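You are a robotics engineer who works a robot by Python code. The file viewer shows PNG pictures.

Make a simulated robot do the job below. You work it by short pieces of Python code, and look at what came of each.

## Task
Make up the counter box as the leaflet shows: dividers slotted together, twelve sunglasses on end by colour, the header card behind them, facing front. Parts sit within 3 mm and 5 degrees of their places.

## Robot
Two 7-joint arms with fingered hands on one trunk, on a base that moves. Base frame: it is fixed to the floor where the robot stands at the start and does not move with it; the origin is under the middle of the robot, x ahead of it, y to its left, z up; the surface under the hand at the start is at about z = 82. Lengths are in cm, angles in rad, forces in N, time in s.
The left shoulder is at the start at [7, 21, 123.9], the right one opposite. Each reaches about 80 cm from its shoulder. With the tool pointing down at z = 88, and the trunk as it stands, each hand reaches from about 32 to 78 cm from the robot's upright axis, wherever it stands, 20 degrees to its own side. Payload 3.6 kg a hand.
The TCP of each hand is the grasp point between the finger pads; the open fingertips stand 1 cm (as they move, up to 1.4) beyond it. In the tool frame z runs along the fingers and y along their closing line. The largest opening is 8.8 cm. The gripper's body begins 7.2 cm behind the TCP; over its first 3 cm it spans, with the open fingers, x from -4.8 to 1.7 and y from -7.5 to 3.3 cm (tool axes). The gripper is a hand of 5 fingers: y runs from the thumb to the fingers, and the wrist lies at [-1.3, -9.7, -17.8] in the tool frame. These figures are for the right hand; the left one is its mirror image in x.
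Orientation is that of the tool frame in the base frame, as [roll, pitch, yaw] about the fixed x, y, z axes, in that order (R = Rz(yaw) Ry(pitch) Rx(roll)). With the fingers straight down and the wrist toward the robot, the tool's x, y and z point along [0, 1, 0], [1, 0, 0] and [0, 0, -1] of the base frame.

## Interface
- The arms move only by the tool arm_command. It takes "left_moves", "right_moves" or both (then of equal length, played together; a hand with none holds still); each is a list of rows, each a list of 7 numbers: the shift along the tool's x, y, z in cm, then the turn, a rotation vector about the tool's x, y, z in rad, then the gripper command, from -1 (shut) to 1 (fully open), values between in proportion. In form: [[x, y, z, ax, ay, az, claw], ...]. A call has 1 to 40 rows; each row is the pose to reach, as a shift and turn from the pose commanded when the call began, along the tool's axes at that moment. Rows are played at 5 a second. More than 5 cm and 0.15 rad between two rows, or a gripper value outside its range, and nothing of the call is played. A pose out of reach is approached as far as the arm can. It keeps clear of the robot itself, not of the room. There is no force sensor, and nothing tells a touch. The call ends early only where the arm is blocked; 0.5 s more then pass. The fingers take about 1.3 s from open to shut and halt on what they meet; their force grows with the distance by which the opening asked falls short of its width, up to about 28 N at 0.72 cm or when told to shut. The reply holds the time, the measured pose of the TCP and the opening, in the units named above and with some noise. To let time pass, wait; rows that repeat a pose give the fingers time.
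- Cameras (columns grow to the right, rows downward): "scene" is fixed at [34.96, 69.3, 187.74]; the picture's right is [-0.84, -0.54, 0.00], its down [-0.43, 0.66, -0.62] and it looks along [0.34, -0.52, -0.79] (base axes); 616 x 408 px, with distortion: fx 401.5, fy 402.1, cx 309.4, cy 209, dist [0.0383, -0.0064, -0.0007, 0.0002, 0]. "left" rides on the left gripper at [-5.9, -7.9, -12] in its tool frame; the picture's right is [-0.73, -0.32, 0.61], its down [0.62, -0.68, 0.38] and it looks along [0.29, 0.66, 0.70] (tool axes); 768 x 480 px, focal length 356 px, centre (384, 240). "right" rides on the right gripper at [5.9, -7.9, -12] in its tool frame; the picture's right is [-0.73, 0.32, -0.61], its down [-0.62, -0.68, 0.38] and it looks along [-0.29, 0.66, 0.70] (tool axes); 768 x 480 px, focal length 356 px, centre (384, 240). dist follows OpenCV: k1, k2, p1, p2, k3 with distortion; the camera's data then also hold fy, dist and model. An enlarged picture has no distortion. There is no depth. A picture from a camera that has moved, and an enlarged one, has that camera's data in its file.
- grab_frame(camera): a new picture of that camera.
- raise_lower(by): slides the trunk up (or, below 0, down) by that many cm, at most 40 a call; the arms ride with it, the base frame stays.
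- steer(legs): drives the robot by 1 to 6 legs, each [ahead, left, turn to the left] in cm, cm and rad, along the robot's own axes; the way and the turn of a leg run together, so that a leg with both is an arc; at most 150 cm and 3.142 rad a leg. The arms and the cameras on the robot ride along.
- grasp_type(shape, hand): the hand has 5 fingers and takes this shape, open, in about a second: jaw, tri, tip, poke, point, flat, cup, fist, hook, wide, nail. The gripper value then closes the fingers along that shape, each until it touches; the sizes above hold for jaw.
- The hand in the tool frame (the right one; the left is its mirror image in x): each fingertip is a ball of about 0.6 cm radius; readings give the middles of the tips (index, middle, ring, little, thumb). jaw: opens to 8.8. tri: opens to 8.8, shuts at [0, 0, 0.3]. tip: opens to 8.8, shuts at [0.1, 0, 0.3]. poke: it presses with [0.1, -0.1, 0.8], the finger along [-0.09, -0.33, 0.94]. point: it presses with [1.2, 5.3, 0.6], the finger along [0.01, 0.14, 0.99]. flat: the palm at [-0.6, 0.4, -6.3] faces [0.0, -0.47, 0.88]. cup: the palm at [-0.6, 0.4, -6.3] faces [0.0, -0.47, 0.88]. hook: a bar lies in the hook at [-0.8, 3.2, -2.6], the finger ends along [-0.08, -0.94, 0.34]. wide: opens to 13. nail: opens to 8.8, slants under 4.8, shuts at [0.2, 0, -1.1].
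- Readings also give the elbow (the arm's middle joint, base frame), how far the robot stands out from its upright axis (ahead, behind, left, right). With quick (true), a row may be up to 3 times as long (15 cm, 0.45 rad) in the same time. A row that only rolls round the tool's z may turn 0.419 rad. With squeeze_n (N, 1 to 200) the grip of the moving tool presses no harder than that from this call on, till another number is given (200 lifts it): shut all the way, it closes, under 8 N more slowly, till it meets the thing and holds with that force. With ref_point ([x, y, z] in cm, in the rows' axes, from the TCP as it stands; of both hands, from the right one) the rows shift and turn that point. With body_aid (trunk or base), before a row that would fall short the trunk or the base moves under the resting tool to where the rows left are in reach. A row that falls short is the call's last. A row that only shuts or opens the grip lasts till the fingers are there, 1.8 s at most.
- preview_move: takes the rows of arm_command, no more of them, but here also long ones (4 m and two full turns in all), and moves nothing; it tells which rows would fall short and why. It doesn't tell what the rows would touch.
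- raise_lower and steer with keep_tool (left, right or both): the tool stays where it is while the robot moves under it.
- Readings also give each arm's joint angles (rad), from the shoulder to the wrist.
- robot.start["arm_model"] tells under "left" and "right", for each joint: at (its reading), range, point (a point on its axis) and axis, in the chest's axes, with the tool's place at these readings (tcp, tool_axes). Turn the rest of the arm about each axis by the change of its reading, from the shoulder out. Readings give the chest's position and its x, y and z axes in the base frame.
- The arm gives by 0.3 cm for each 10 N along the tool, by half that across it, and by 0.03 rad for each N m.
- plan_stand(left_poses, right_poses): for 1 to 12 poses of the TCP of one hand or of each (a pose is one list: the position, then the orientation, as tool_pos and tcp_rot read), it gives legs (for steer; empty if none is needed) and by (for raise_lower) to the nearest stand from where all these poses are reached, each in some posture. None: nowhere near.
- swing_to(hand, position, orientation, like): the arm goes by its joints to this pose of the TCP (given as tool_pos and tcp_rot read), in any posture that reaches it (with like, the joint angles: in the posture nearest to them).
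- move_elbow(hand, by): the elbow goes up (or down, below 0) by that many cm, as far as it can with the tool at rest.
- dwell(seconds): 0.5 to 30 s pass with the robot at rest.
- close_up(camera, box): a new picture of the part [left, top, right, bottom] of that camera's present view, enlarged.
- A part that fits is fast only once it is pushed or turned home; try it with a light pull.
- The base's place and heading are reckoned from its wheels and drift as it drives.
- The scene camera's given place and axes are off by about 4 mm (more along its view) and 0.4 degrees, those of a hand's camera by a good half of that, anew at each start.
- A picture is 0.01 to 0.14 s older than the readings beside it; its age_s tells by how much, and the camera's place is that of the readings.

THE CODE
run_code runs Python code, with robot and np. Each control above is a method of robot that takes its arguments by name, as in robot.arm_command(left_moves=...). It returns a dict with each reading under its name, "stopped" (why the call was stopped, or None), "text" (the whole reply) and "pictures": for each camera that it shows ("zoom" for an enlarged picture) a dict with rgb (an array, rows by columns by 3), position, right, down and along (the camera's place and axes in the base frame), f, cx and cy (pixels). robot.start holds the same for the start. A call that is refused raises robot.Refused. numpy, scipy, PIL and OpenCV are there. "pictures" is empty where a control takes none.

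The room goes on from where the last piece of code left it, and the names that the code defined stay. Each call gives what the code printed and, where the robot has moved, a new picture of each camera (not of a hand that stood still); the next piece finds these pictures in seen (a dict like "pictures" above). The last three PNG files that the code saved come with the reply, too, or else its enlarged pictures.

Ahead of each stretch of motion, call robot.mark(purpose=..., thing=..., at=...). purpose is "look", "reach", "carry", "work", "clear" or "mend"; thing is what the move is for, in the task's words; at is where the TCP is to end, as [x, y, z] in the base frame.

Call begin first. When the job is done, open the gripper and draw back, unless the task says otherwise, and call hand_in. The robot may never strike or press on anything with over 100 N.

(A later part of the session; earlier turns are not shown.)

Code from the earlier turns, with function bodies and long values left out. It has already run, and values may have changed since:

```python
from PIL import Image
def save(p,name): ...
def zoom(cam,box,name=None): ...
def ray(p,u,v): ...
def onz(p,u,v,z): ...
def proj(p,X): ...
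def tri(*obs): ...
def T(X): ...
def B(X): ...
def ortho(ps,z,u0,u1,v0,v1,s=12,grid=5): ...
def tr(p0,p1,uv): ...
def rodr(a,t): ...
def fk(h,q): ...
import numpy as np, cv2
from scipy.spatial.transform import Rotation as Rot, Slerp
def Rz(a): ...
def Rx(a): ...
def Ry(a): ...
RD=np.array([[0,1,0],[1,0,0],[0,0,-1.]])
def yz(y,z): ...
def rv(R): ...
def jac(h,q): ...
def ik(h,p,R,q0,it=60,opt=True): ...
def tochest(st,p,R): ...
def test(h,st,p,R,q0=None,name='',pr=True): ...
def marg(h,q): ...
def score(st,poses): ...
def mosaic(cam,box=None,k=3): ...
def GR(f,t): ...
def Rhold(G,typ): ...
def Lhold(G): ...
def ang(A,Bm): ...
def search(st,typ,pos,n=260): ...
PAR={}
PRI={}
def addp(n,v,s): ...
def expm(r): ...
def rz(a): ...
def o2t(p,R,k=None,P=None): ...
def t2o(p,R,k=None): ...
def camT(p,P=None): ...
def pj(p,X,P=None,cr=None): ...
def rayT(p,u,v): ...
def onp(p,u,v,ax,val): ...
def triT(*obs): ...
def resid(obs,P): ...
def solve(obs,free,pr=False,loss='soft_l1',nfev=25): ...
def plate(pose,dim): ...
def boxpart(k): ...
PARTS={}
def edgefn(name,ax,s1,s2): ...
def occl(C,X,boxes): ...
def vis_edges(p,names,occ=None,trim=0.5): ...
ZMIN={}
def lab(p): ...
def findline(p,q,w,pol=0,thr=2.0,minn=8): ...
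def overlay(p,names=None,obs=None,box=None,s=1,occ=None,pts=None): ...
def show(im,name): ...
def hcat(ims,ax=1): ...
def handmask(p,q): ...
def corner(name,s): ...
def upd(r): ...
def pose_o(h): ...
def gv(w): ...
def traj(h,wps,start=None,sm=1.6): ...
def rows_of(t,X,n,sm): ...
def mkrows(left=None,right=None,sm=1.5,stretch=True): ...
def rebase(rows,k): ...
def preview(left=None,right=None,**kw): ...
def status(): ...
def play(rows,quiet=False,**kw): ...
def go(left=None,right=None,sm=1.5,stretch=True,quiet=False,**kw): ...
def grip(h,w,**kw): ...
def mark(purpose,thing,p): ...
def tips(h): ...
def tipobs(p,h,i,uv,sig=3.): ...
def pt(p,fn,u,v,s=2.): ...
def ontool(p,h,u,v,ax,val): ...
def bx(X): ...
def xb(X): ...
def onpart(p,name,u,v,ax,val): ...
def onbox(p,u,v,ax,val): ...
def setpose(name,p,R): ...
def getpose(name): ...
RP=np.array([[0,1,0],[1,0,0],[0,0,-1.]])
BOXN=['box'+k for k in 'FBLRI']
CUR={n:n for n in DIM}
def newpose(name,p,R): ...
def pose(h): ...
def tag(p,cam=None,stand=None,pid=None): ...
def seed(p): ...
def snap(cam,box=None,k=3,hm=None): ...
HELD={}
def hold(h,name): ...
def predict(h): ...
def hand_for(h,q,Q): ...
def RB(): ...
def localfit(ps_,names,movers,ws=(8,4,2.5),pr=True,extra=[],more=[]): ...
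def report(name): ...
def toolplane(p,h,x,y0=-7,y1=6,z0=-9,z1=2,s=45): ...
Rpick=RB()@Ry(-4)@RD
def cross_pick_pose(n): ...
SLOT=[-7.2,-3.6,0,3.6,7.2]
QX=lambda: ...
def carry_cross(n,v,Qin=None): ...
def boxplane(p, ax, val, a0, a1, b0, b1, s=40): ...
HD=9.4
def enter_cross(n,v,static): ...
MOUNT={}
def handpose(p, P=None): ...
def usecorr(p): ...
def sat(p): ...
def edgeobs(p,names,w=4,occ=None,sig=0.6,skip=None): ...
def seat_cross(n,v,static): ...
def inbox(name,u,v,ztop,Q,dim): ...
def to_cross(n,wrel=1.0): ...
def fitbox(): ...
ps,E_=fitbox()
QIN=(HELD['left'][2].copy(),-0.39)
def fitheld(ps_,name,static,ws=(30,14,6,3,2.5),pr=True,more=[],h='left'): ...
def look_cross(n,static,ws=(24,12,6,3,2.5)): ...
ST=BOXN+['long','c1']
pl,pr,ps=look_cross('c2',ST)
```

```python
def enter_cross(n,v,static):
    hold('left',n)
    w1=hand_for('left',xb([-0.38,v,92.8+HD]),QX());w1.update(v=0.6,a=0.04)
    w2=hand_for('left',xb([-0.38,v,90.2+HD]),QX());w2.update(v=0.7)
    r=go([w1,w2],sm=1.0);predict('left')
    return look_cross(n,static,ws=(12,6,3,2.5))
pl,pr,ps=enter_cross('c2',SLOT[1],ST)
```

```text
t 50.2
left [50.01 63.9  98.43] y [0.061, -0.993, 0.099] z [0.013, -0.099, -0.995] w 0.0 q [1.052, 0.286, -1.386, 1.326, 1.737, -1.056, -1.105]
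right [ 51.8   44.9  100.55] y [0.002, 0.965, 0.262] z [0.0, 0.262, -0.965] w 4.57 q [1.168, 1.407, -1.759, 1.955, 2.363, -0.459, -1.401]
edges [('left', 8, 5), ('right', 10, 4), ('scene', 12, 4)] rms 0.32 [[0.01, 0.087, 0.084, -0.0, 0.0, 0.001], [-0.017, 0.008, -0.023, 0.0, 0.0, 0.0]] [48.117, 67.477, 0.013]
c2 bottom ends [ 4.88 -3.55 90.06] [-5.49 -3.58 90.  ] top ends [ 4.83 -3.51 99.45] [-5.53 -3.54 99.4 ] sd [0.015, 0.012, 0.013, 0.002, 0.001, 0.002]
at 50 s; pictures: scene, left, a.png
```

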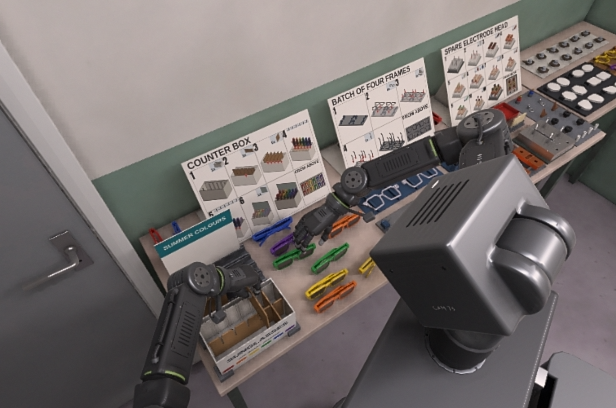

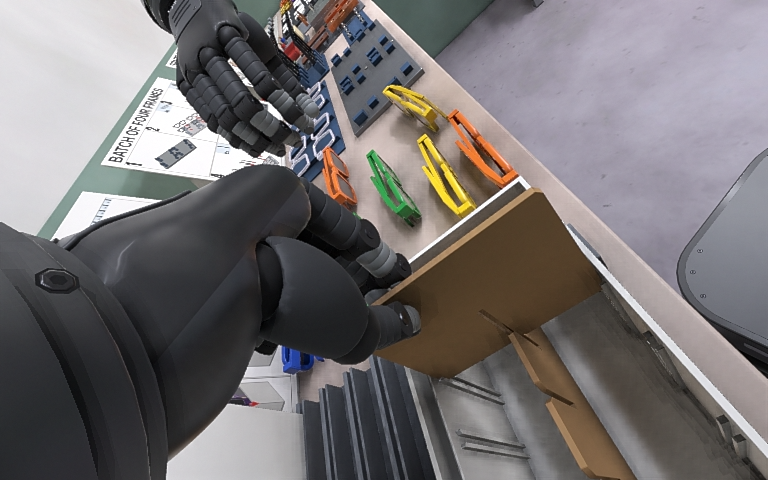

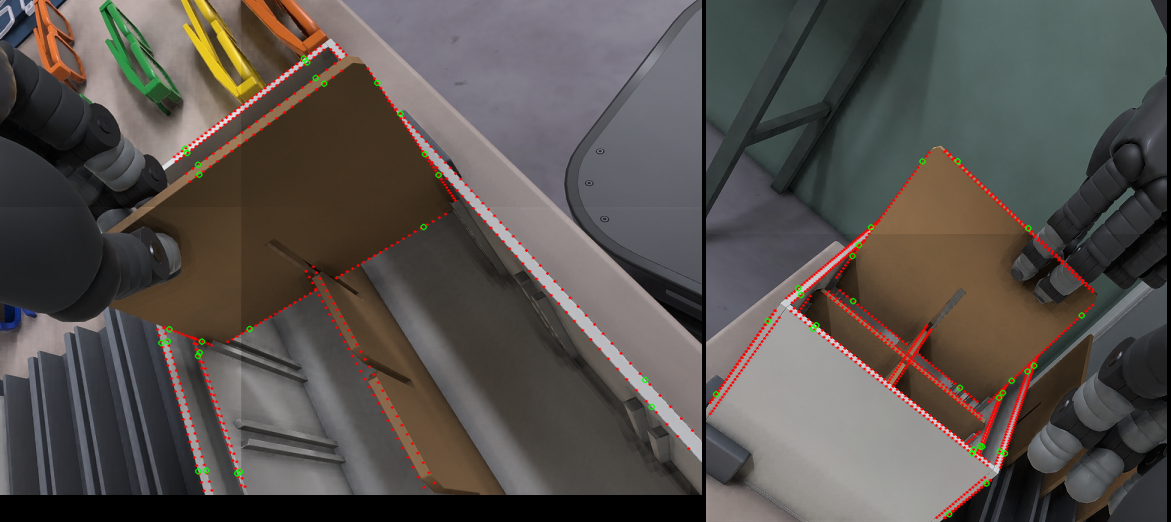

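```python
def seat_cross(n,v,static):
    hold('left',n)
    w1=hand_for('left',xb([-0.38,v,92.8]),QX());w1.update(v=1.6)
    w2=hand_for('left',xb([-0.38,v,91.70]),QX());w2.update(v=0.6)
    r=go([w1,w2],sm=1.2);predict('left');ZMIN[n]=91.2
    pl=snap('left',[300,100,768,480],2.5);pr=snap('right',[200,50,440,290],3);ps=snap('scene',[185,262,308,385],5)
    En=fitheld([pl,pr,ps],n,static,ws=(8,5,2.5));report(n)
    show(overlay(pl,static+[n],En,s=0.6),'a.png')
    inbox(n,-0.38,v,91.78,Rz(-90),'dc')
    return pl,pr,ps
pl,pr,ps=seat_cross('c2',SLOT[1],ST)
```

```text
t 52.1
left [49.88 63.69 90.72] y [0.054, -0.994, 0.094] z [-0.002, -0.095, -0.996] w 0.0 q [0.946, 0.192, -1.414, 1.089, 1.747, -1.007, -1.307]
right [ 51.79  44.93 100.56] y [0.002, 0.965, 0.262] z [0.0, 0.262, -0.965] w 4.57 q [1.164, 1.403, -1.759, 1.951, 2.368, -0.457, -1.408]
edges [('left', 8, 2), ('right', 12, 2), ('scene', 6, 2)] rms 0.40 [[-0.135, 0.023, -0.005, -0.001, -0.001, 0.0], [-0.02, 0.023, -0.044, 0.001, 0.0, 0.001]] [48.089, 67.47, 0.013]
c2 bottom ends [ 4.75 -3.75 82.38] [-5.61 -3.74 82.39] top ends [ 4.76 -3.67 91.78] [-5.61 -3.66 91.78] sd [1.0, 0.018, 0.014, 0.003, 0.039, 0.003]
at 52 s; pictures: scene, left, a.png
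```

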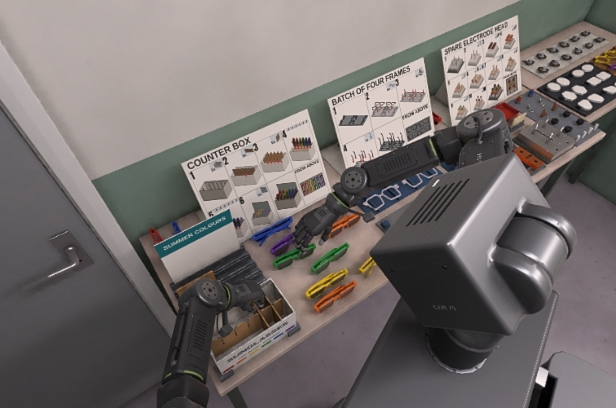

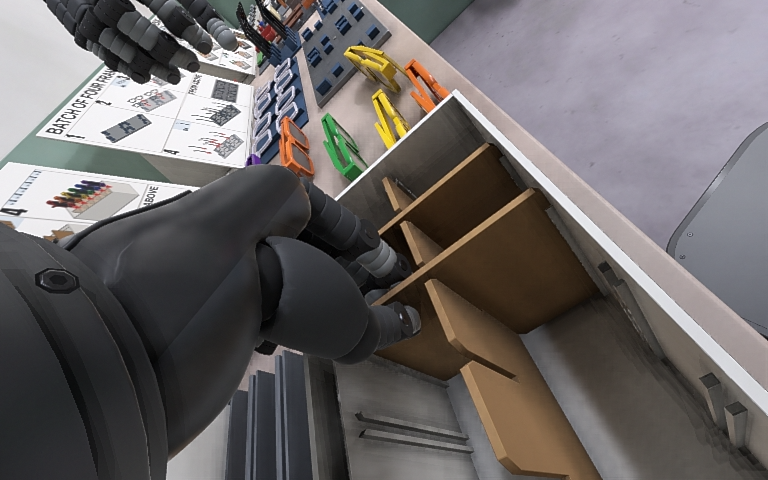

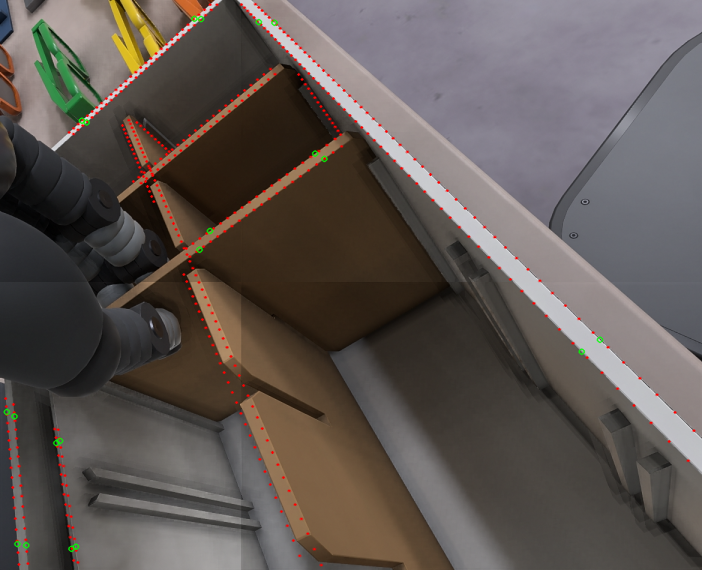

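```python
QIN=(Rot.from_matrix([QIN[0],HELD['left'][2]]).mean().as_matrix(),-0.23)
ST.append('c2')
r=to_cross('c3',1.5)
pl=snap('left',[200,60,768,480],2)
En=localfit([pl],['c3','c4','c5','boxB','boxL'],[],ws=(8,4,3));print(tips('left'),getpose('c3')[0])
```

```text
t 58.1
left [58.25 76.14 90.9 ] y [0.997, 0.018, 0.072] z [0.072, -0.001, -0.997] w 1.41 q [0.862, 0.335, -1.325, 1.316, 0.433, -0.824, 0.803]
right [ 51.8   44.89 100.55] y [0.002, 0.965, 0.263] z [0.0, 0.263, -0.965] w 4.57 q [1.166, 1.405, -1.759, 1.953, 2.365, -0.459, -1.403]
edges [('left', 12, 0)] rms 0.46 [[-0.009, -0.047, 0.134, -0.002, 0.002, 0.001]]
[[59.24 75.17 90.75]
 [59.41 76.72 90.59]
 [57.02 78.1  95.4 ]
 [56.95 79.05 96.07]
 [56.49 75.99 90.5 ]] [58.13 73.49 91.79]
at 58 s; pictures: scene, left, 243_zoom.png, 244_zoom.png, 245_zoom.png
```

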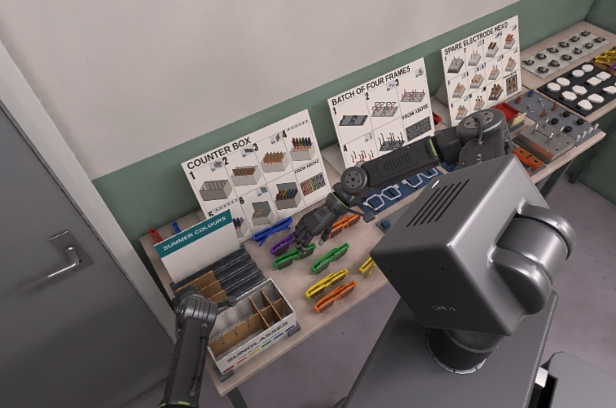

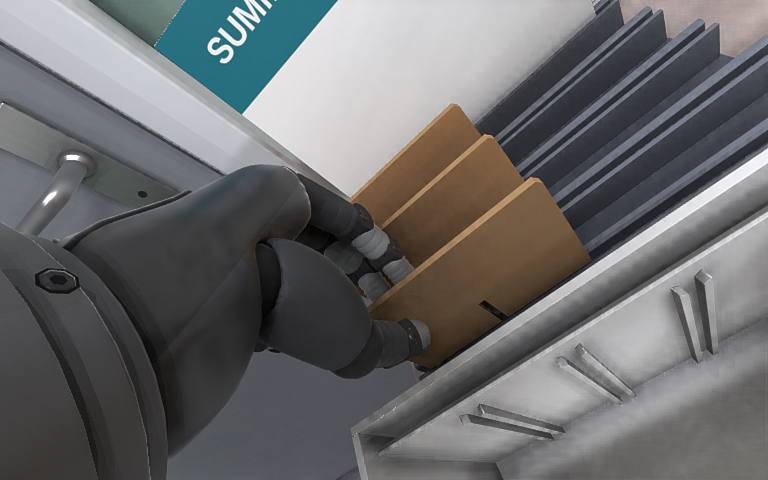

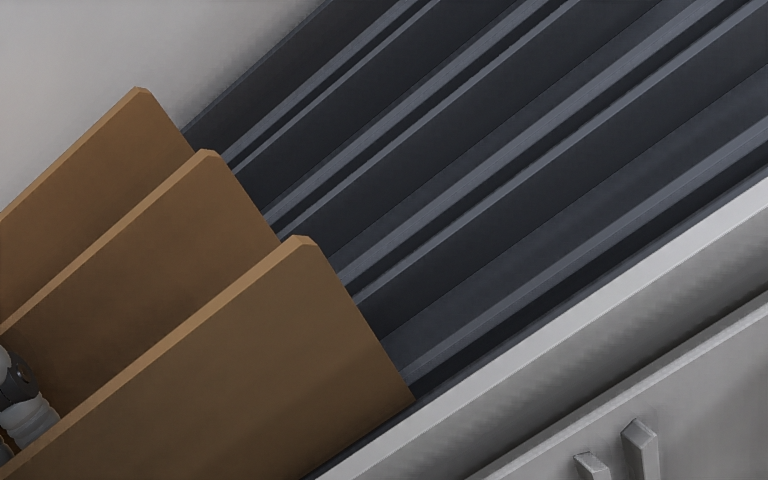

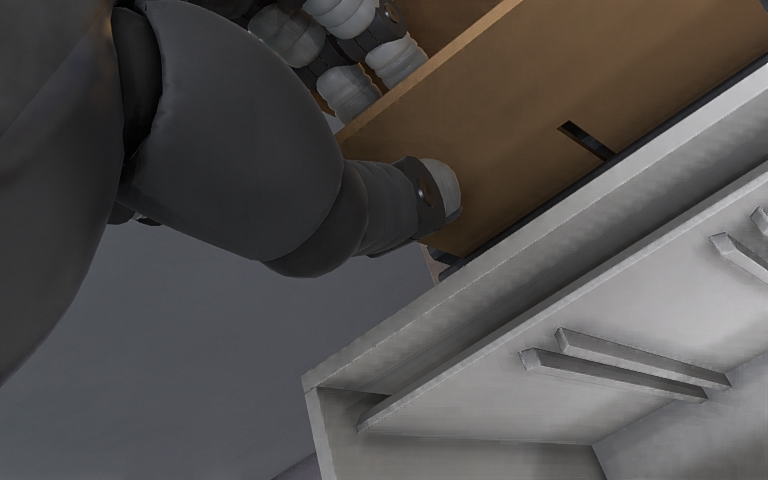

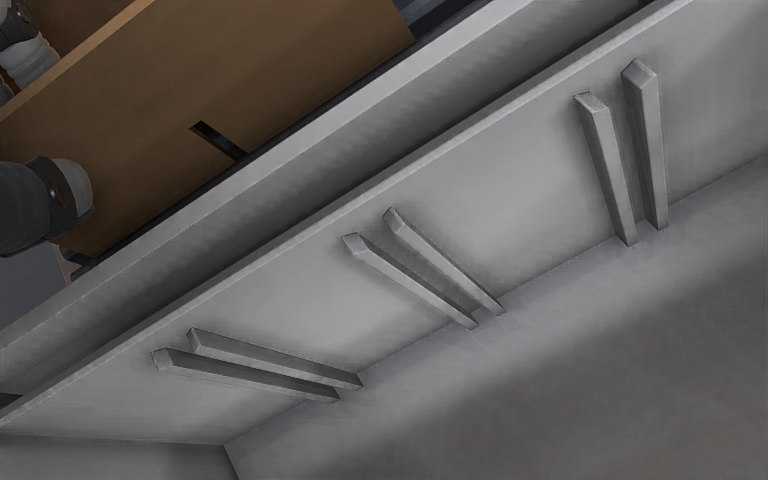

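```python
def blank(): Image.new('RGB',(8,8)).save('z.png')
r=carry_cross('c3',SLOT[2],QIN)
pl,pr,ps=look_cross('c3',ST);hold('left','c3');print(HELD['left'])
```

```text
t 63.1
left [ 50.29  67.35 101.67] y [0.079, -0.995, 0.061] z [0.01, -0.061, -0.998] w 0.0 q [1.094, 0.358, -1.33, 1.388, 1.726, -1.134, -1.061]
right [ 51.81  44.88 100.54] y [0.002, 0.965, 0.263] z [0.0, 0.263, -0.965] w 4.57 q [1.166, 1.405, -1.759, 1.953, 2.365, -0.459, -1.405]
edges [('left', 8, 2), ('right', 10, 2), ('scene', 12, 1)] rms 0.45 [[-0.069, 0.001, 0.113, 0.0, -0.001, 0.0], [-0.007, 0.001, -0.021, 0.0, -0.0, 0.0]] [48.084, 67.478, 0.013]
c3 bottom ends [ 5.25  0.27 92.56] [-5.11  0.15 92.31] top ends [  5.02   0.19 101.95] [ -5.34   0.07 101.7 ] sd [0.028, 0.039, 0.112, 0.004, 0.006, 0.005]
('c3', array([-2.51, -0.35, -0.11]), array([[-0.06,  1.  , -0.02],
       [ 1.  ,  0.06,  0.07],
       [ 0.07, -0.01, -1.  ]]))
at 63 s; pictures: scene, left, a.png
```

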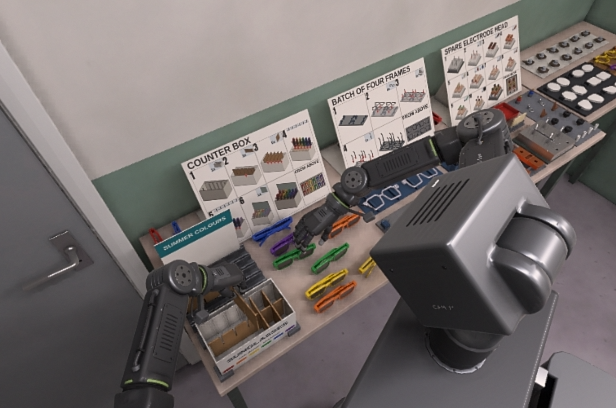

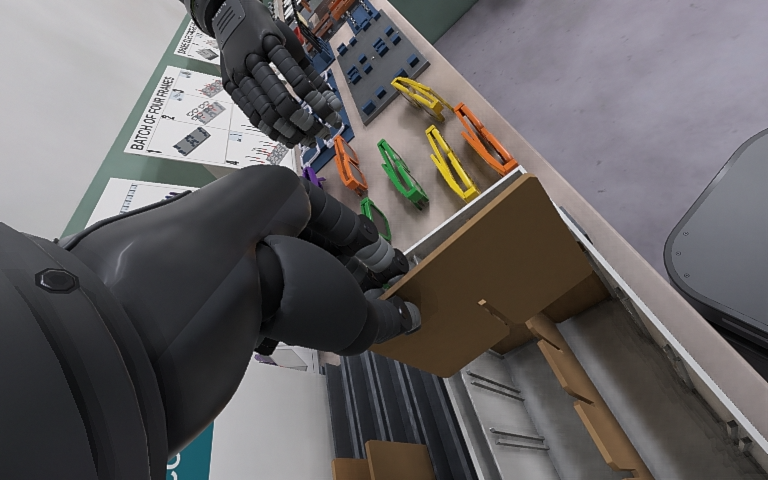

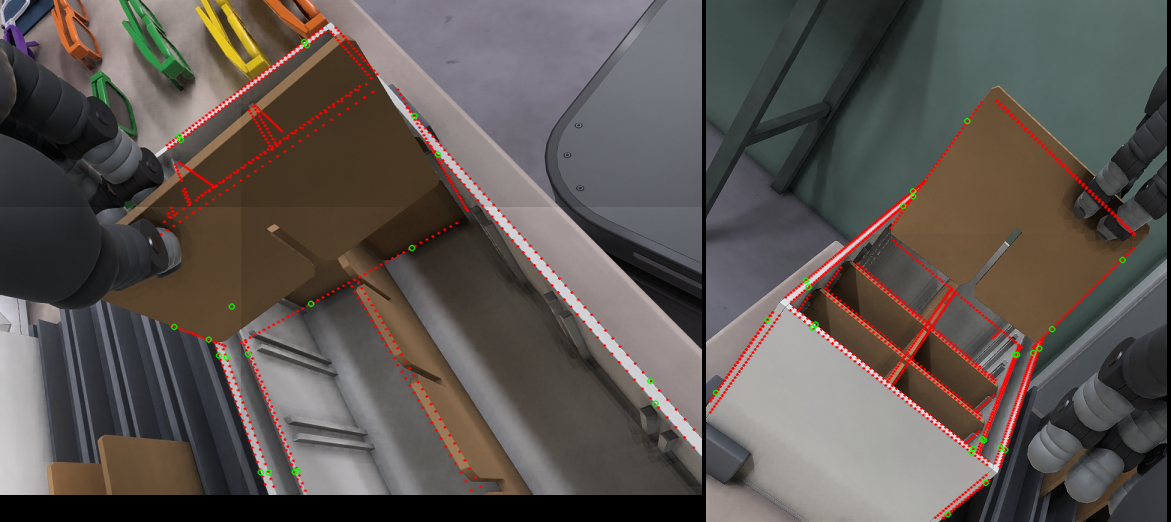

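```python
def fitheld(ps_,name,static,ws=(30,14,6,3,2.5),pr=True,more=[],h='left'):
    fr_=[p['pid'] for p in ps_ if p['cam']!='scene']+(['box'] if any(p['cam']=='scene' for p in ps_) else [])
    occ=static+[name];st=[s for s in static if s.startswith('box')]
    PRI['box']=(PAR['box'].copy(),np.array([.1,.1,.005]))
    for w in (10,5,3):
        Es=[o for p in ps_ for o in edgeobs(p,st,w if p['cam']!='scene' else max(2,w/3),occ=occ,sig=max(.6,w/5))]
        solve(Es,fr_)
    for p in ps_:
        if p['cam']!='scene':usecorr(p)
    if h: n=predict(h);PRI[n]=(PAR[n].copy(),np.array([.3,.3,.3,.05,.05,.05]))
    sc={'left':1.5,'right':1,'scene':0.4}
    for w in ws:
        Eh=[o for p in ps_ if not(w>8 and p['cam']=='scene') for o in edgeobs(p,[name],max(2,w*sc[p['cam']]),occ=occ,sig=max(0.6,w/4),skip=(lambda n,ax,s1,s2:w>8 and ax==1 and s2<0 and name!='card'))]
        if w<=3: Es=[o for p in ps_ for o in edgeobs(p,st,2.5,occ=occ)]
        rr=solve(Eh+Es if w<=3 else Eh,[CUR[name]]+(fr_+more if w<=3 else []))
    for p in ps_:
        if p['cam']!='scene':usecorr(p)
    if pr: print('edges',[(p['cam'],sum(o[1] is p for o in Es),sum(o[1] is p for o in Eh)) for p in ps_],'rms %.2f'%np.sqrt(np.mean(rr**2)),[PAR[p['pid']].round(3).tolist() for p in ps_ if p['cam']!='scene'],PAR['box'].round(3).tolist())
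    return Eh+Es
HELD['left']=('c3',np.array([-2.5,-0.23,-1.0]),QIN[0])
En=fitheld([pl,pr,ps],'c3',ST,ws=(24,14,7,3,2.5));report('c3');hold('left','c3');print(HELD['left'])
show(hcat([overlay(pl,ST+['c3'],En,s=0.6),overlay(pr,ST+['c3'],En,s=0.6)]),'a.png')
```

```text
edges [('left', 8, 5), ('right', 10, 4), ('scene', 12, 5)] rms 0.36 [[-0.05, 0.006, 0.113, 0.0, -0.002, 0.0], [-0.016, 0.017, -0.026, 0.001, 0.0, 0.001]] [48.083, 67.479, 0.013]
c3 bottom ends [ 5.23  0.26 93.39] [-5.05 -1.04 93.15] top ends [  5.02   0.21 102.78] [ -5.26  -1.09 102.54] sd [0.017, 0.011, 0.014, 0.002, 0.002, 0.002]
('c3', array([-2.5 ,  0.28, -0.91]), array([[ 0.06,  1.  , -0.01],
       [ 1.  , -0.06,  0.07],
       [ 0.07, -0.02, -1.  ]]))
at 63 s; pictures: a.png
```

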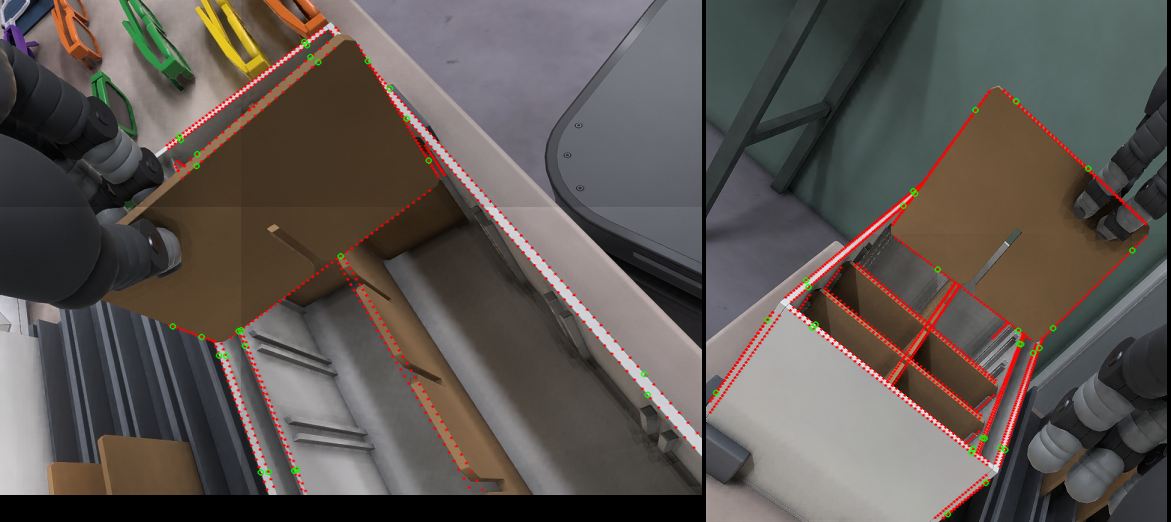

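```python
pl,pr,ps=enter_cross('c3',SLOT[2],ST)
```

```text
t 65.2
left [50.02 67.59 98.83] y [-0.046, -0.997, 0.069] z [-0.021, -0.068, -0.997] w 0.0 q [1.059, 0.291, -1.332, 1.243, 1.766, -1.22, -1.258]
right [ 51.79  44.9  100.54] y [0.002, 0.965, 0.263] z [0.0, 0.263, -0.965] w 4.57 q [1.166, 1.405, -1.759, 1.953, 2.365, -0.459, -1.405]
edges [('left', 8, 4), ('right', 10, 4), ('scene', 12, 5)] rms 0.48 [[-0.086, 0.007, -0.005, -0.001, -0.0, 0.002], [-0.015, 0.009, -0.024, 0.0, -0.0, 0.001]] [48.072, 67.476, 0.013]
c3 bottom ends [ 4.78 -0.06 90.44] [-5.58  0.06 90.34] top ends [ 4.69 -0.09 99.83] [-5.67  0.03 99.73] sd [0.016, 0.011, 0.015, 0.002, 0.001, 0.002]
at 65 s; pictures: scene, left, a.png
```

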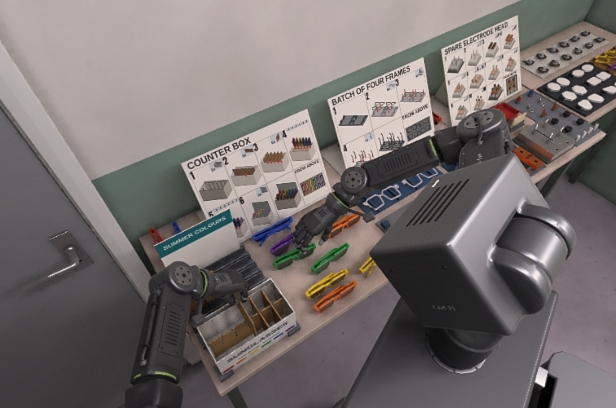

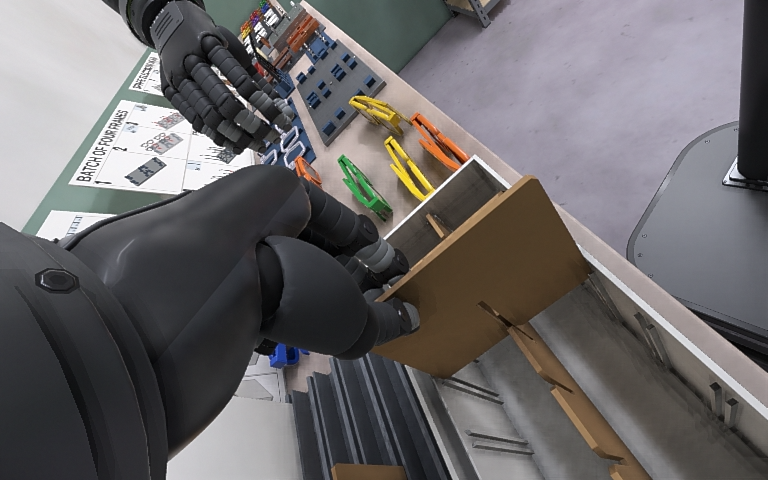

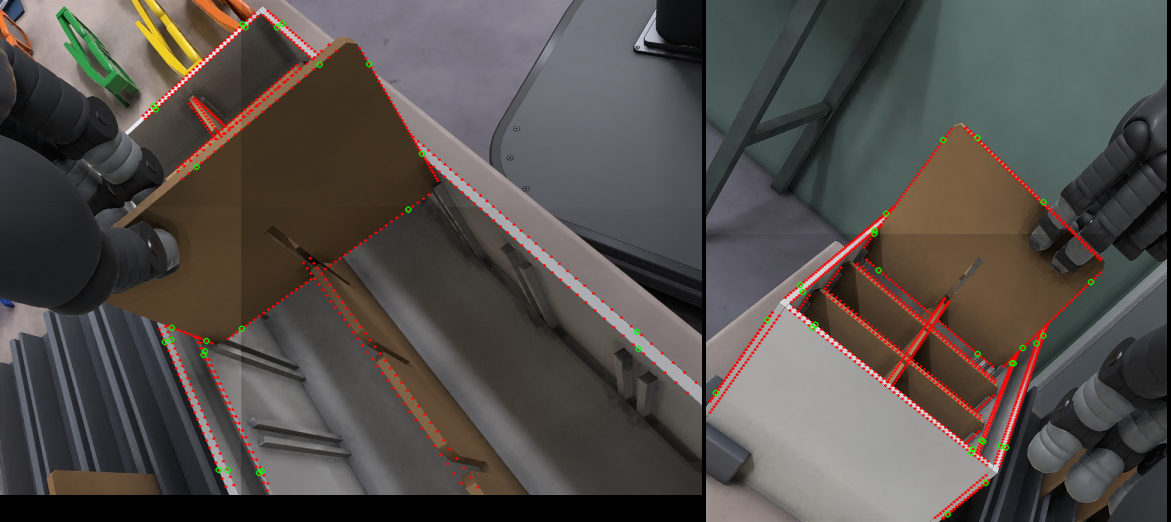

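```python
def top_of(n): return PAR[CUR[n]][2]
pl,pr,ps=seat_cross('c3',SLOT[2],ST);ST.append('c3')
if abs(top_of('c3')-91.78)<0.2:
    r=to_cross('c4',1.5)
    pl=snap('left',[200,60,768,480],2)
    En=localfit([pl],['c4','c5','boxB','boxL'],[],ws=(8,4,3));print(tips('left'),getpose('c4')[0])
```

```text
t 67.2
left [50.35 67.4  90.68] y [-0.037, -0.996, 0.078] z [-0.022, -0.077, -0.997] w 0.0 q [0.96, 0.185, -1.36, 0.965, 1.78, -1.161, -1.478]
right [ 51.77  44.9  100.58] y [0.002, 0.965, 0.262] z [0.002, 0.262, -0.965] w 4.57 q [1.166, 1.405, -1.759, 1.953, 2.365, -0.459, -1.405]
edges [('left', 8, 2), ('right', 12, 1), ('scene', 12, 2)] rms 0.34 [[-0.175, 0.095, 0.06, -0.0, -0.001, 0.0], [-0.003, 0.023, -0.035, 0.0, 0.0, 0.0]] [48.056, 67.509, 0.009]
c3 bottom ends [ 4.84 -0.22 82.32] [-5.53 -0.09 82.35] top ends [ 4.87 -0.07 91.71] [-5.49  0.06 91.75] sd [0.3, 0.014, 0.02, 0.004, 0.035, 0.003]
t 73.0
left [61.57 76.   90.85] y [0.998, 0.011, 0.067] z [0.067, -0.001, -0.998] w 1.42 q [0.913, 0.218, -1.314, 1.1, 0.511, -0.757, 0.702]
right [ 51.83  44.88 100.58] y [0.002, 0.965, 0.263] z [-0.001, 0.263, -0.965] w 4.57 q [1.168, 1.405, -1.759, 1.953, 2.365, -0.459, -1.403]
edges [('left', 7, 0)] rms 1.55 [[0.187, -0.026, 0.103, -0.001, 0.001, 0.001]]
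[[63.04 75.17 90.58]
 [62.9  76.59 90.55]
 [60.69 77.94 95.41]
 [60.52 78.81 96.  ]
 [60.18 75.81 90.47]] [61.64 73.54 91.79]
at 73 s; pictures: scene, left, a.png
```

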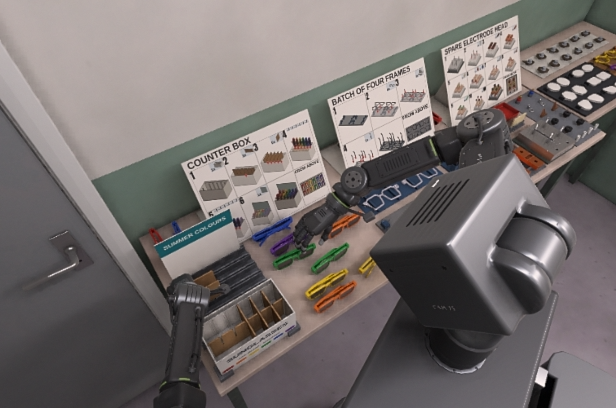

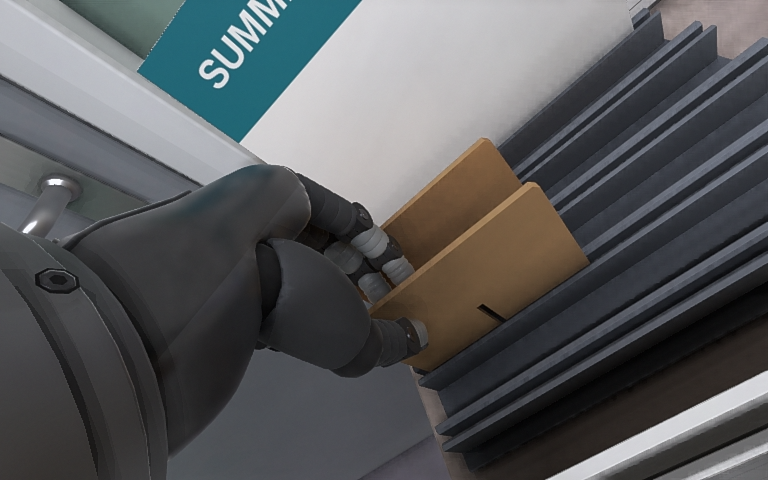

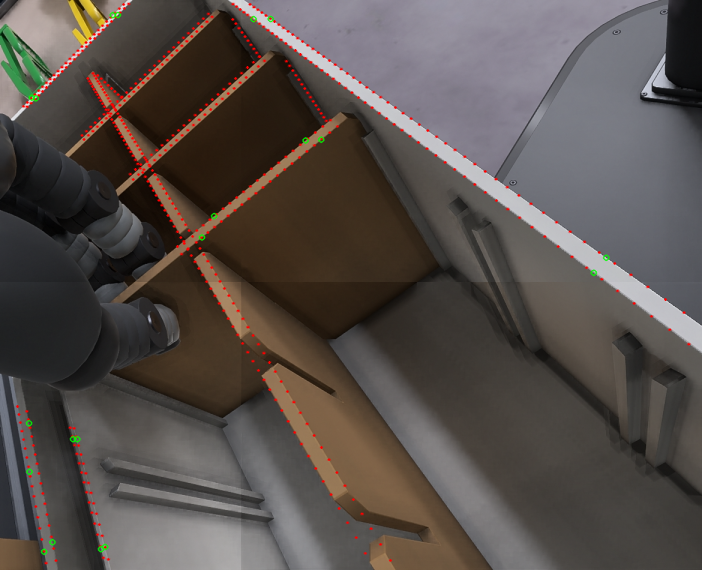

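```python
QIN=(Rot.from_rotvec([0,0,0.03]).as_matrix()@Rot.from_rotvec([-0.07,0,0]).as_matrix()@RP,-0.1);print(QIN[0])
r=carry_cross('c4',SLOT[3],QIN)
pl,pr,ps=look_cross('c4',ST,ws=(24,14,7,3,2.5));hold('left','c4');print(HELD['left'])
```

```text
[[-0.03  1.    0.  ]
 [ 1.    0.03 -0.07]
 [-0.07  0.   -1.  ]]
t 78.1
left [ 50.    71.17 101.9 ] y [0.043, -0.997, -0.072] z [0.0, 0.072, -0.997] w 0.0 q [1.14, 0.389, -1.349, 1.396, 1.665, -1.23, -1.061]
right [ 51.84  44.89 100.58] y [0.002, 0.965, 0.263] z [-0.001, 0.263, -0.965] w 4.57 q [1.168, 1.407, -1.759, 1.955, 2.365, -0.461, -1.403]
edges [('left', 10, 3), ('right', 10, 4), ('scene', 12, 3)] rms 0.34 [[-0.032, 0.021, 0.051, -0.0, -0.002, -0.001], [-0.02, 0.009, -0.032, 0.0, 0.0, 0.001]] [48.053, 67.512, 0.009]
c4 bottom ends [ 4.83  4.84 93.44] [-5.53  4.41 93.53] top ends [  4.96   3.54 102.75] [ -5.4    3.11 102.83] sd [0.018, 0.012, 0.018, 0.002, 0.002, 0.003]
('c4', array([-2.25,  0.25, -0.96]), array([[ 0.01,  1.  ,  0.02],
       [ 1.  , -0.01,  0.07],
       [ 0.07,  0.02, -1.  ]]))
at 78 s; pictures: scene, left, a.png
```

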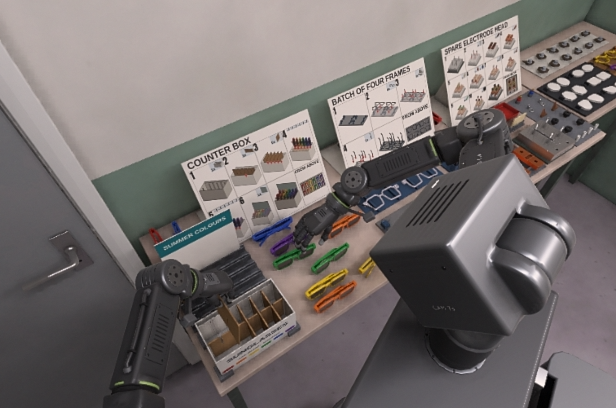

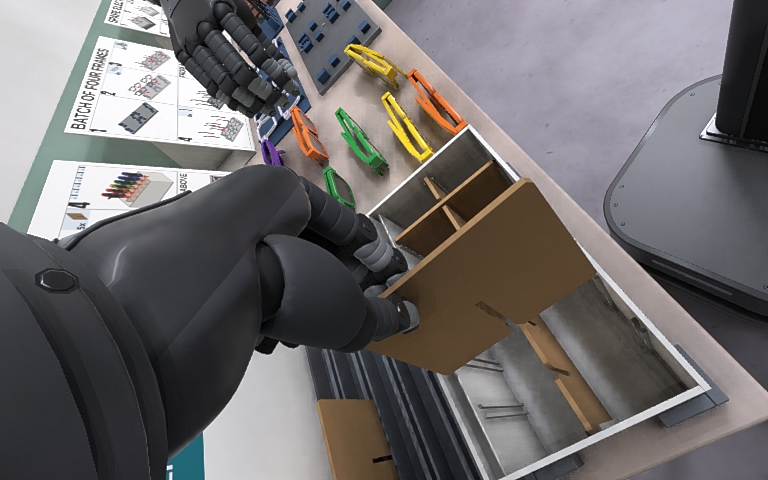

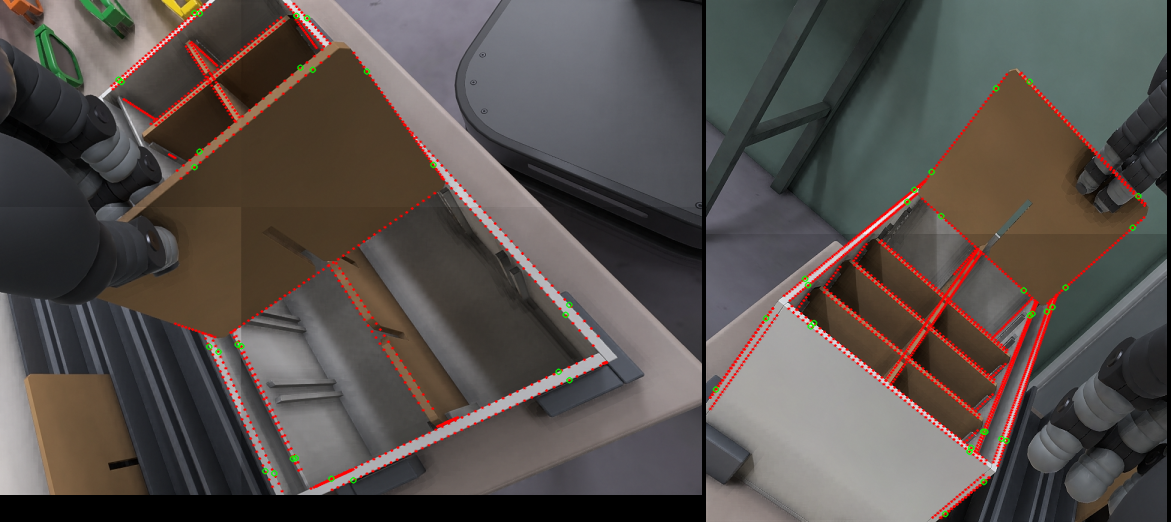

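```python
QIN=(Rot.from_rotvec([0.07,0,0]).as_matrix()@RP,0.1)
pl,pr,ps=enter_cross('c4',SLOT[3],ST)
```

```text
t 80.4
left [49.83 71.14 99.09] y [0.004, -0.997, 0.071] z [0.026, -0.071, -0.997] w 0.0 q [1.037, 0.387, -1.283, 1.299, 1.756, -1.206, -1.276]
right [ 51.63  44.81 100.59] y [0.002, 0.965, 0.262] z [0.002, 0.262, -0.965] w 4.57 q [1.166, 1.403, -1.759, 1.951, 2.367, -0.461, -1.405]
edges [('left', 11, 4), ('right', 10, 4), ('scene', 12, 3)] rms 0.36 [[0.02, 0.057, 0.073, -0.0, -0.001, 0.001], [-0.057, -0.022, -0.02, 0.0, -0.0, 0.001]] [48.021, 67.512, 0.01]
c4 bottom ends [ 4.74  3.27 90.84] [-5.62  3.69 90.86] top ends [  4.77   3.43 100.24] [ -5.59   3.85 100.26] sd [0.016, 0.012, 0.016, 0.002, 0.002, 0.002]
at 80 s; pictures: scene, left, a.png
```

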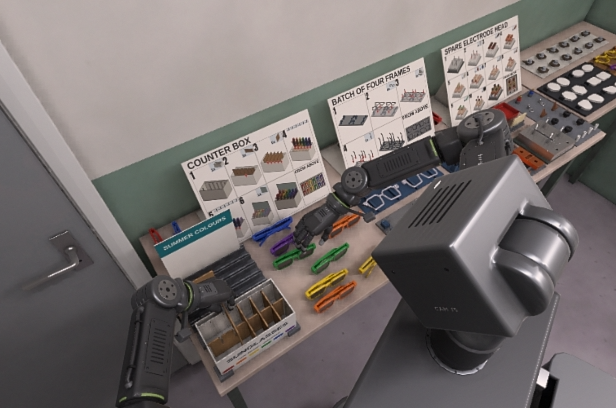

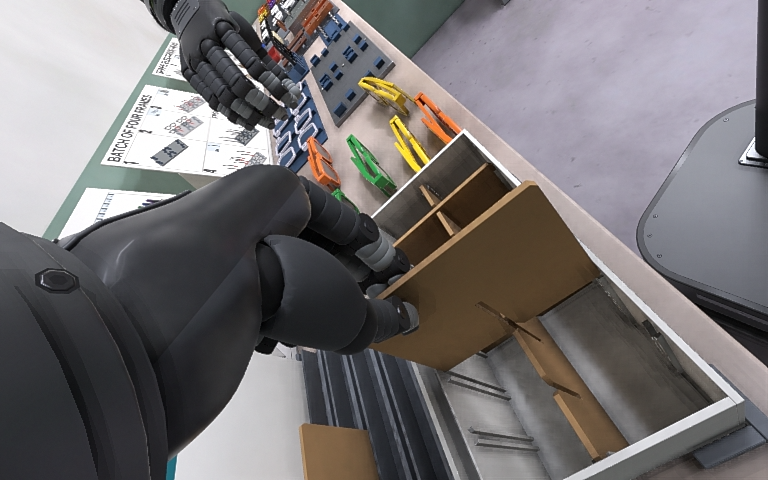

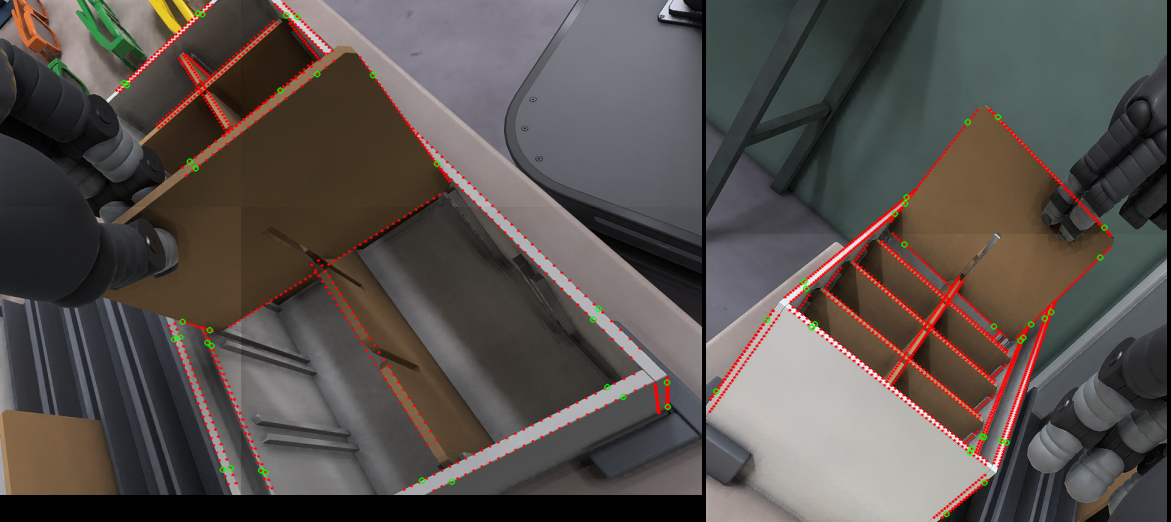

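```python
p0,R0=pose('left');mark('mend','cross divider',p0+[0,0,0.7])
r=go([dict(p=p0+[0,0,1.35],v=0.7)],sm=1.0);predict('left')
hold('left','c4')
pl,pr,ps=look_cross('c4',ST,ws=(14,7,3,2.5));hold('left','c4');print(HELD['left'])
```

```text
t 81.5
left [49.73 71.2  99.97] y [0.002, -0.998, 0.068] z [0.021, -0.068, -0.997] w 0.0 q [1.047, 0.398, -1.279, 1.326, 1.754, -1.216, -1.25]
right [ 51.79  44.89 100.7 ] y [0.002, 0.965, 0.263] z [-0.001, 0.263, -0.965] w 4.57 q [1.168, 1.407, -1.759, 1.955, 2.365, -0.461, -1.403]
edges [('left', 7, 4), ('right', 10, 4), ('scene', 12, 5)] rms 1.34 [[0.054, 0.458, 0.398, 0.003, -0.001, 0.002], [-0.011, 0.304, 0.287, -0.004, -0.004, 0.003]] [48.246, 67.511, 0.014]
c4 bottom ends [ 4.76  3.29 90.95] [-5.6   3.68 90.87] top ends [  4.69   3.35 100.34] [ -5.67   3.74 100.26] sd [0.019, 0.012, 0.02, 0.002, 0.002, 0.002]
('c4', array([-2.3 ,  0.19, -0.88]), array([[-0.02,  1.  ,  0.01],
       [ 1.  ,  0.02,  0.07],
       [ 0.07,  0.02, -1.  ]]))
at 82 s; pictures: scene, left, a.png
```

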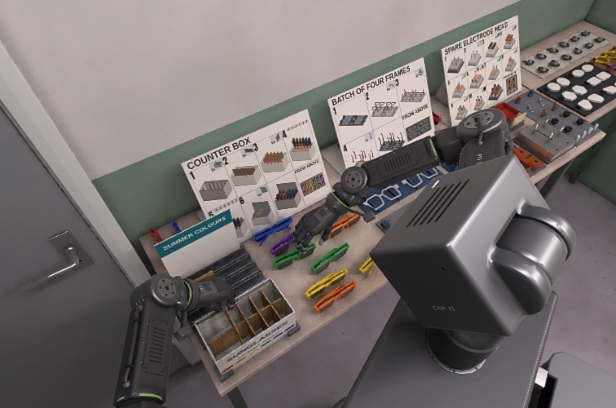

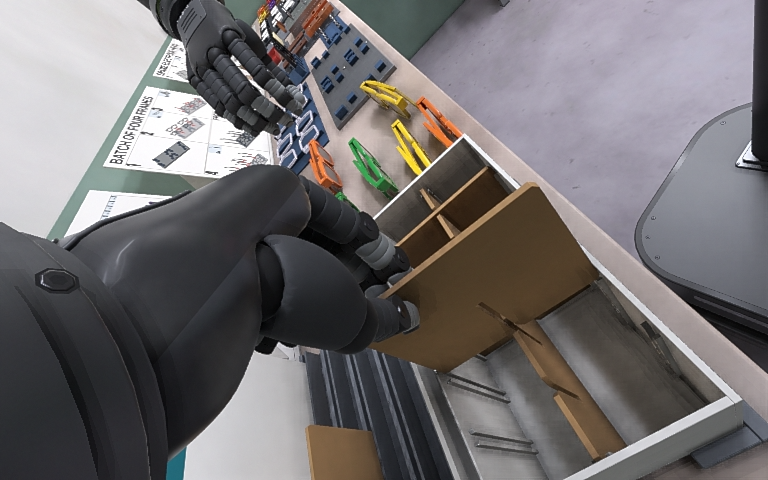

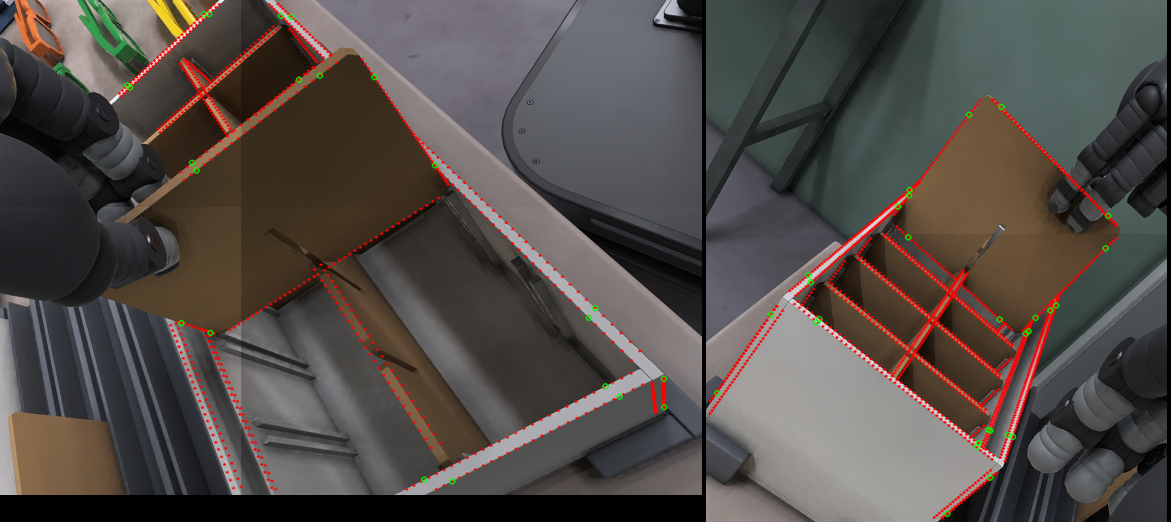

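```python
save(zoom('left',[400,330,528,410]),'a.png');save(zoom('left',[545,240,673,320]),'b.png')
a=zoom('scene',[195,330,255,390])['rgb'];b=zoom('right',[150,170,330,340])['rgb']
show(hcat([a,b]),'c.png')
```

```text
at 82 s; pictures: a.png, b.png, c.png
```

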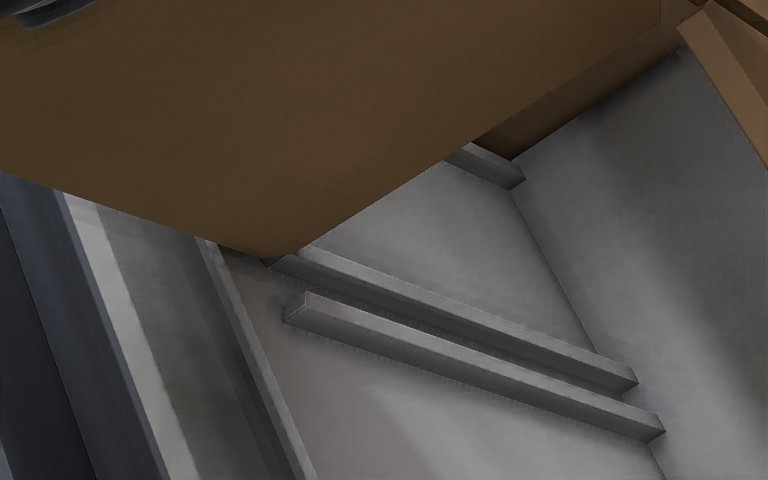

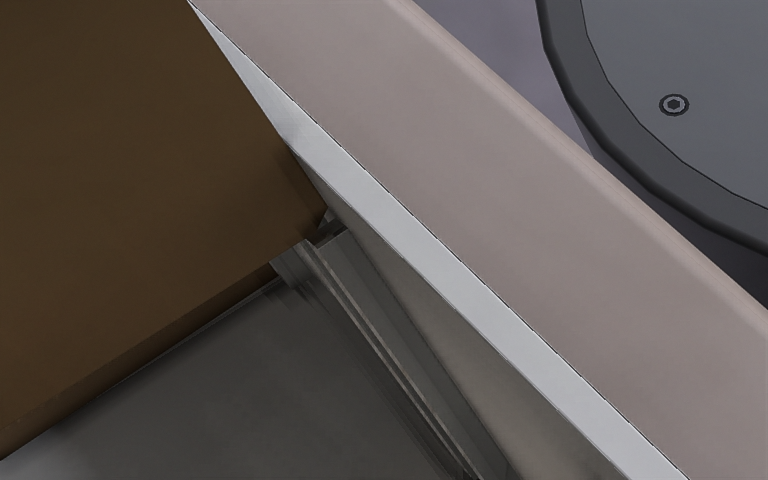

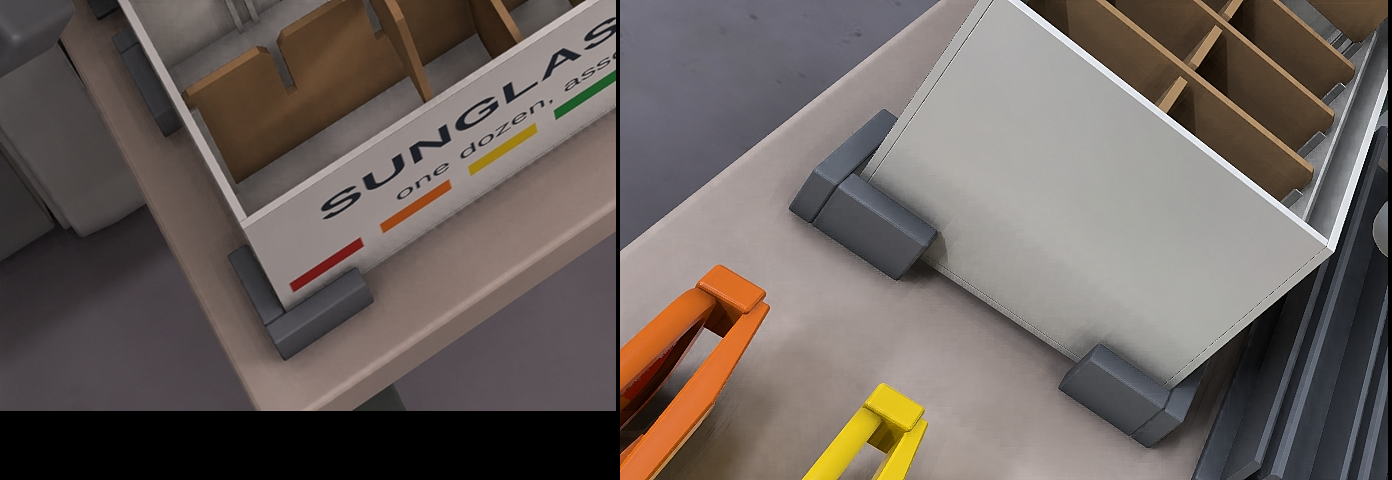

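```python
PAR['box']=np.array([48.05,67.51,0.010])
for p in (pl,pr):
    PRI[p['pid']]=(np.zeros(6),np.array([1.]*3+[.03]*3))
    for w in (10,5,2.5):
        E_=edgeobs(p,BOXN+['c1','c2','c3'],w,sig=max(.6,w/4),skip=lambda n,ax,s1,s2:not n.startswith('box') and (ax==2 or w>3));rr=solve(E_,[p['pid']])
    P=dict(PAR);P[p['pid']]=np.zeros(6);C1,R1=camT(p);C0_,R0=camT(p,P)
    # box motion: maps nominal points to where they really are
    dR=R0@R1.T;f=lambda X:C0_+dR@(X-C1)
    print(p['cam'],len(E_),'rms %.2f'%np.sqrt(np.mean(rr**2)),'rot',np.degrees(rv(dR)),[f(xb(X))-xb(X) for X in ([0,-11,82.2],[0,11,82.2],[1.2,-3.6,91.8])])
blank()
```

```text
left 13 rms 1.38 rot [ 0.63 -0.46  0.38] [array([0.  , 0.14, 0.42]), array([-0.14,  0.14,  0.66]), array([-0.12,  0.04,  0.51])]
right 16 rms 0.76 rot [ 0.2  -0.7   0.26] [array([0.1 , 0.07, 0.4 ]), array([-0.  ,  0.07,  0.48]), array([-0.05,  0.04,  0.44])]
at 82 s; pictures: z.png
```

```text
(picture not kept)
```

```python
PAR[pr['pid']]=np.array([-0.015,0.01,-0.03,0,0,0.001]);usecorr(pr)
PAR[pl['pid']]=np.array([0.02,0.057,0.073,0,-0.001,0.001]);usecorr(pl)
Rp=RB()@Rz(90)@Ry(-22)@RD
g=xb([1.2,-3.77,92.06])
Rw=[dict(p=g+[0,-2.6,4.6],R=Rp,w=0,v=3.5),dict(p=g+[0,0,1.5],v=1.6),dict(p=g,v=0.5)]
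_=preview(right=Rw)
mark('mend','counter box',g)
r=go(right=Rw,sm=1.2,squeeze_n=25)
save(zoom('scene',[185,262,308,385]),'a.png')
```

```text
12 rows; every row is in reach
right fingertips at the last pose, as now bent (base frame): [[70.8, 41.7, 92.7], [72.0, 41.2, 92.8], [73.3, 40.6, 93.1], [74.4, 39.9, 94.1], [69.1, 36.4, 90.7]]
t 84.6
left [49.75 71.18 99.52] y [0.002, -0.997, 0.071] z [0.021, -0.071, -0.997] w 0.0 q [1.042, 0.396, -1.281, 1.319, 1.752, -1.213, -1.257]
right [49.43 63.92 92.49] y [-0.013, 0.925, 0.381] z [-0.002, 0.381, -0.925] w 0.03 q [0.972, 0.826, -1.716, 1.693, 2.288, -0.126, -1.325]
at 85 s; pictures: scene, right, a.png
```

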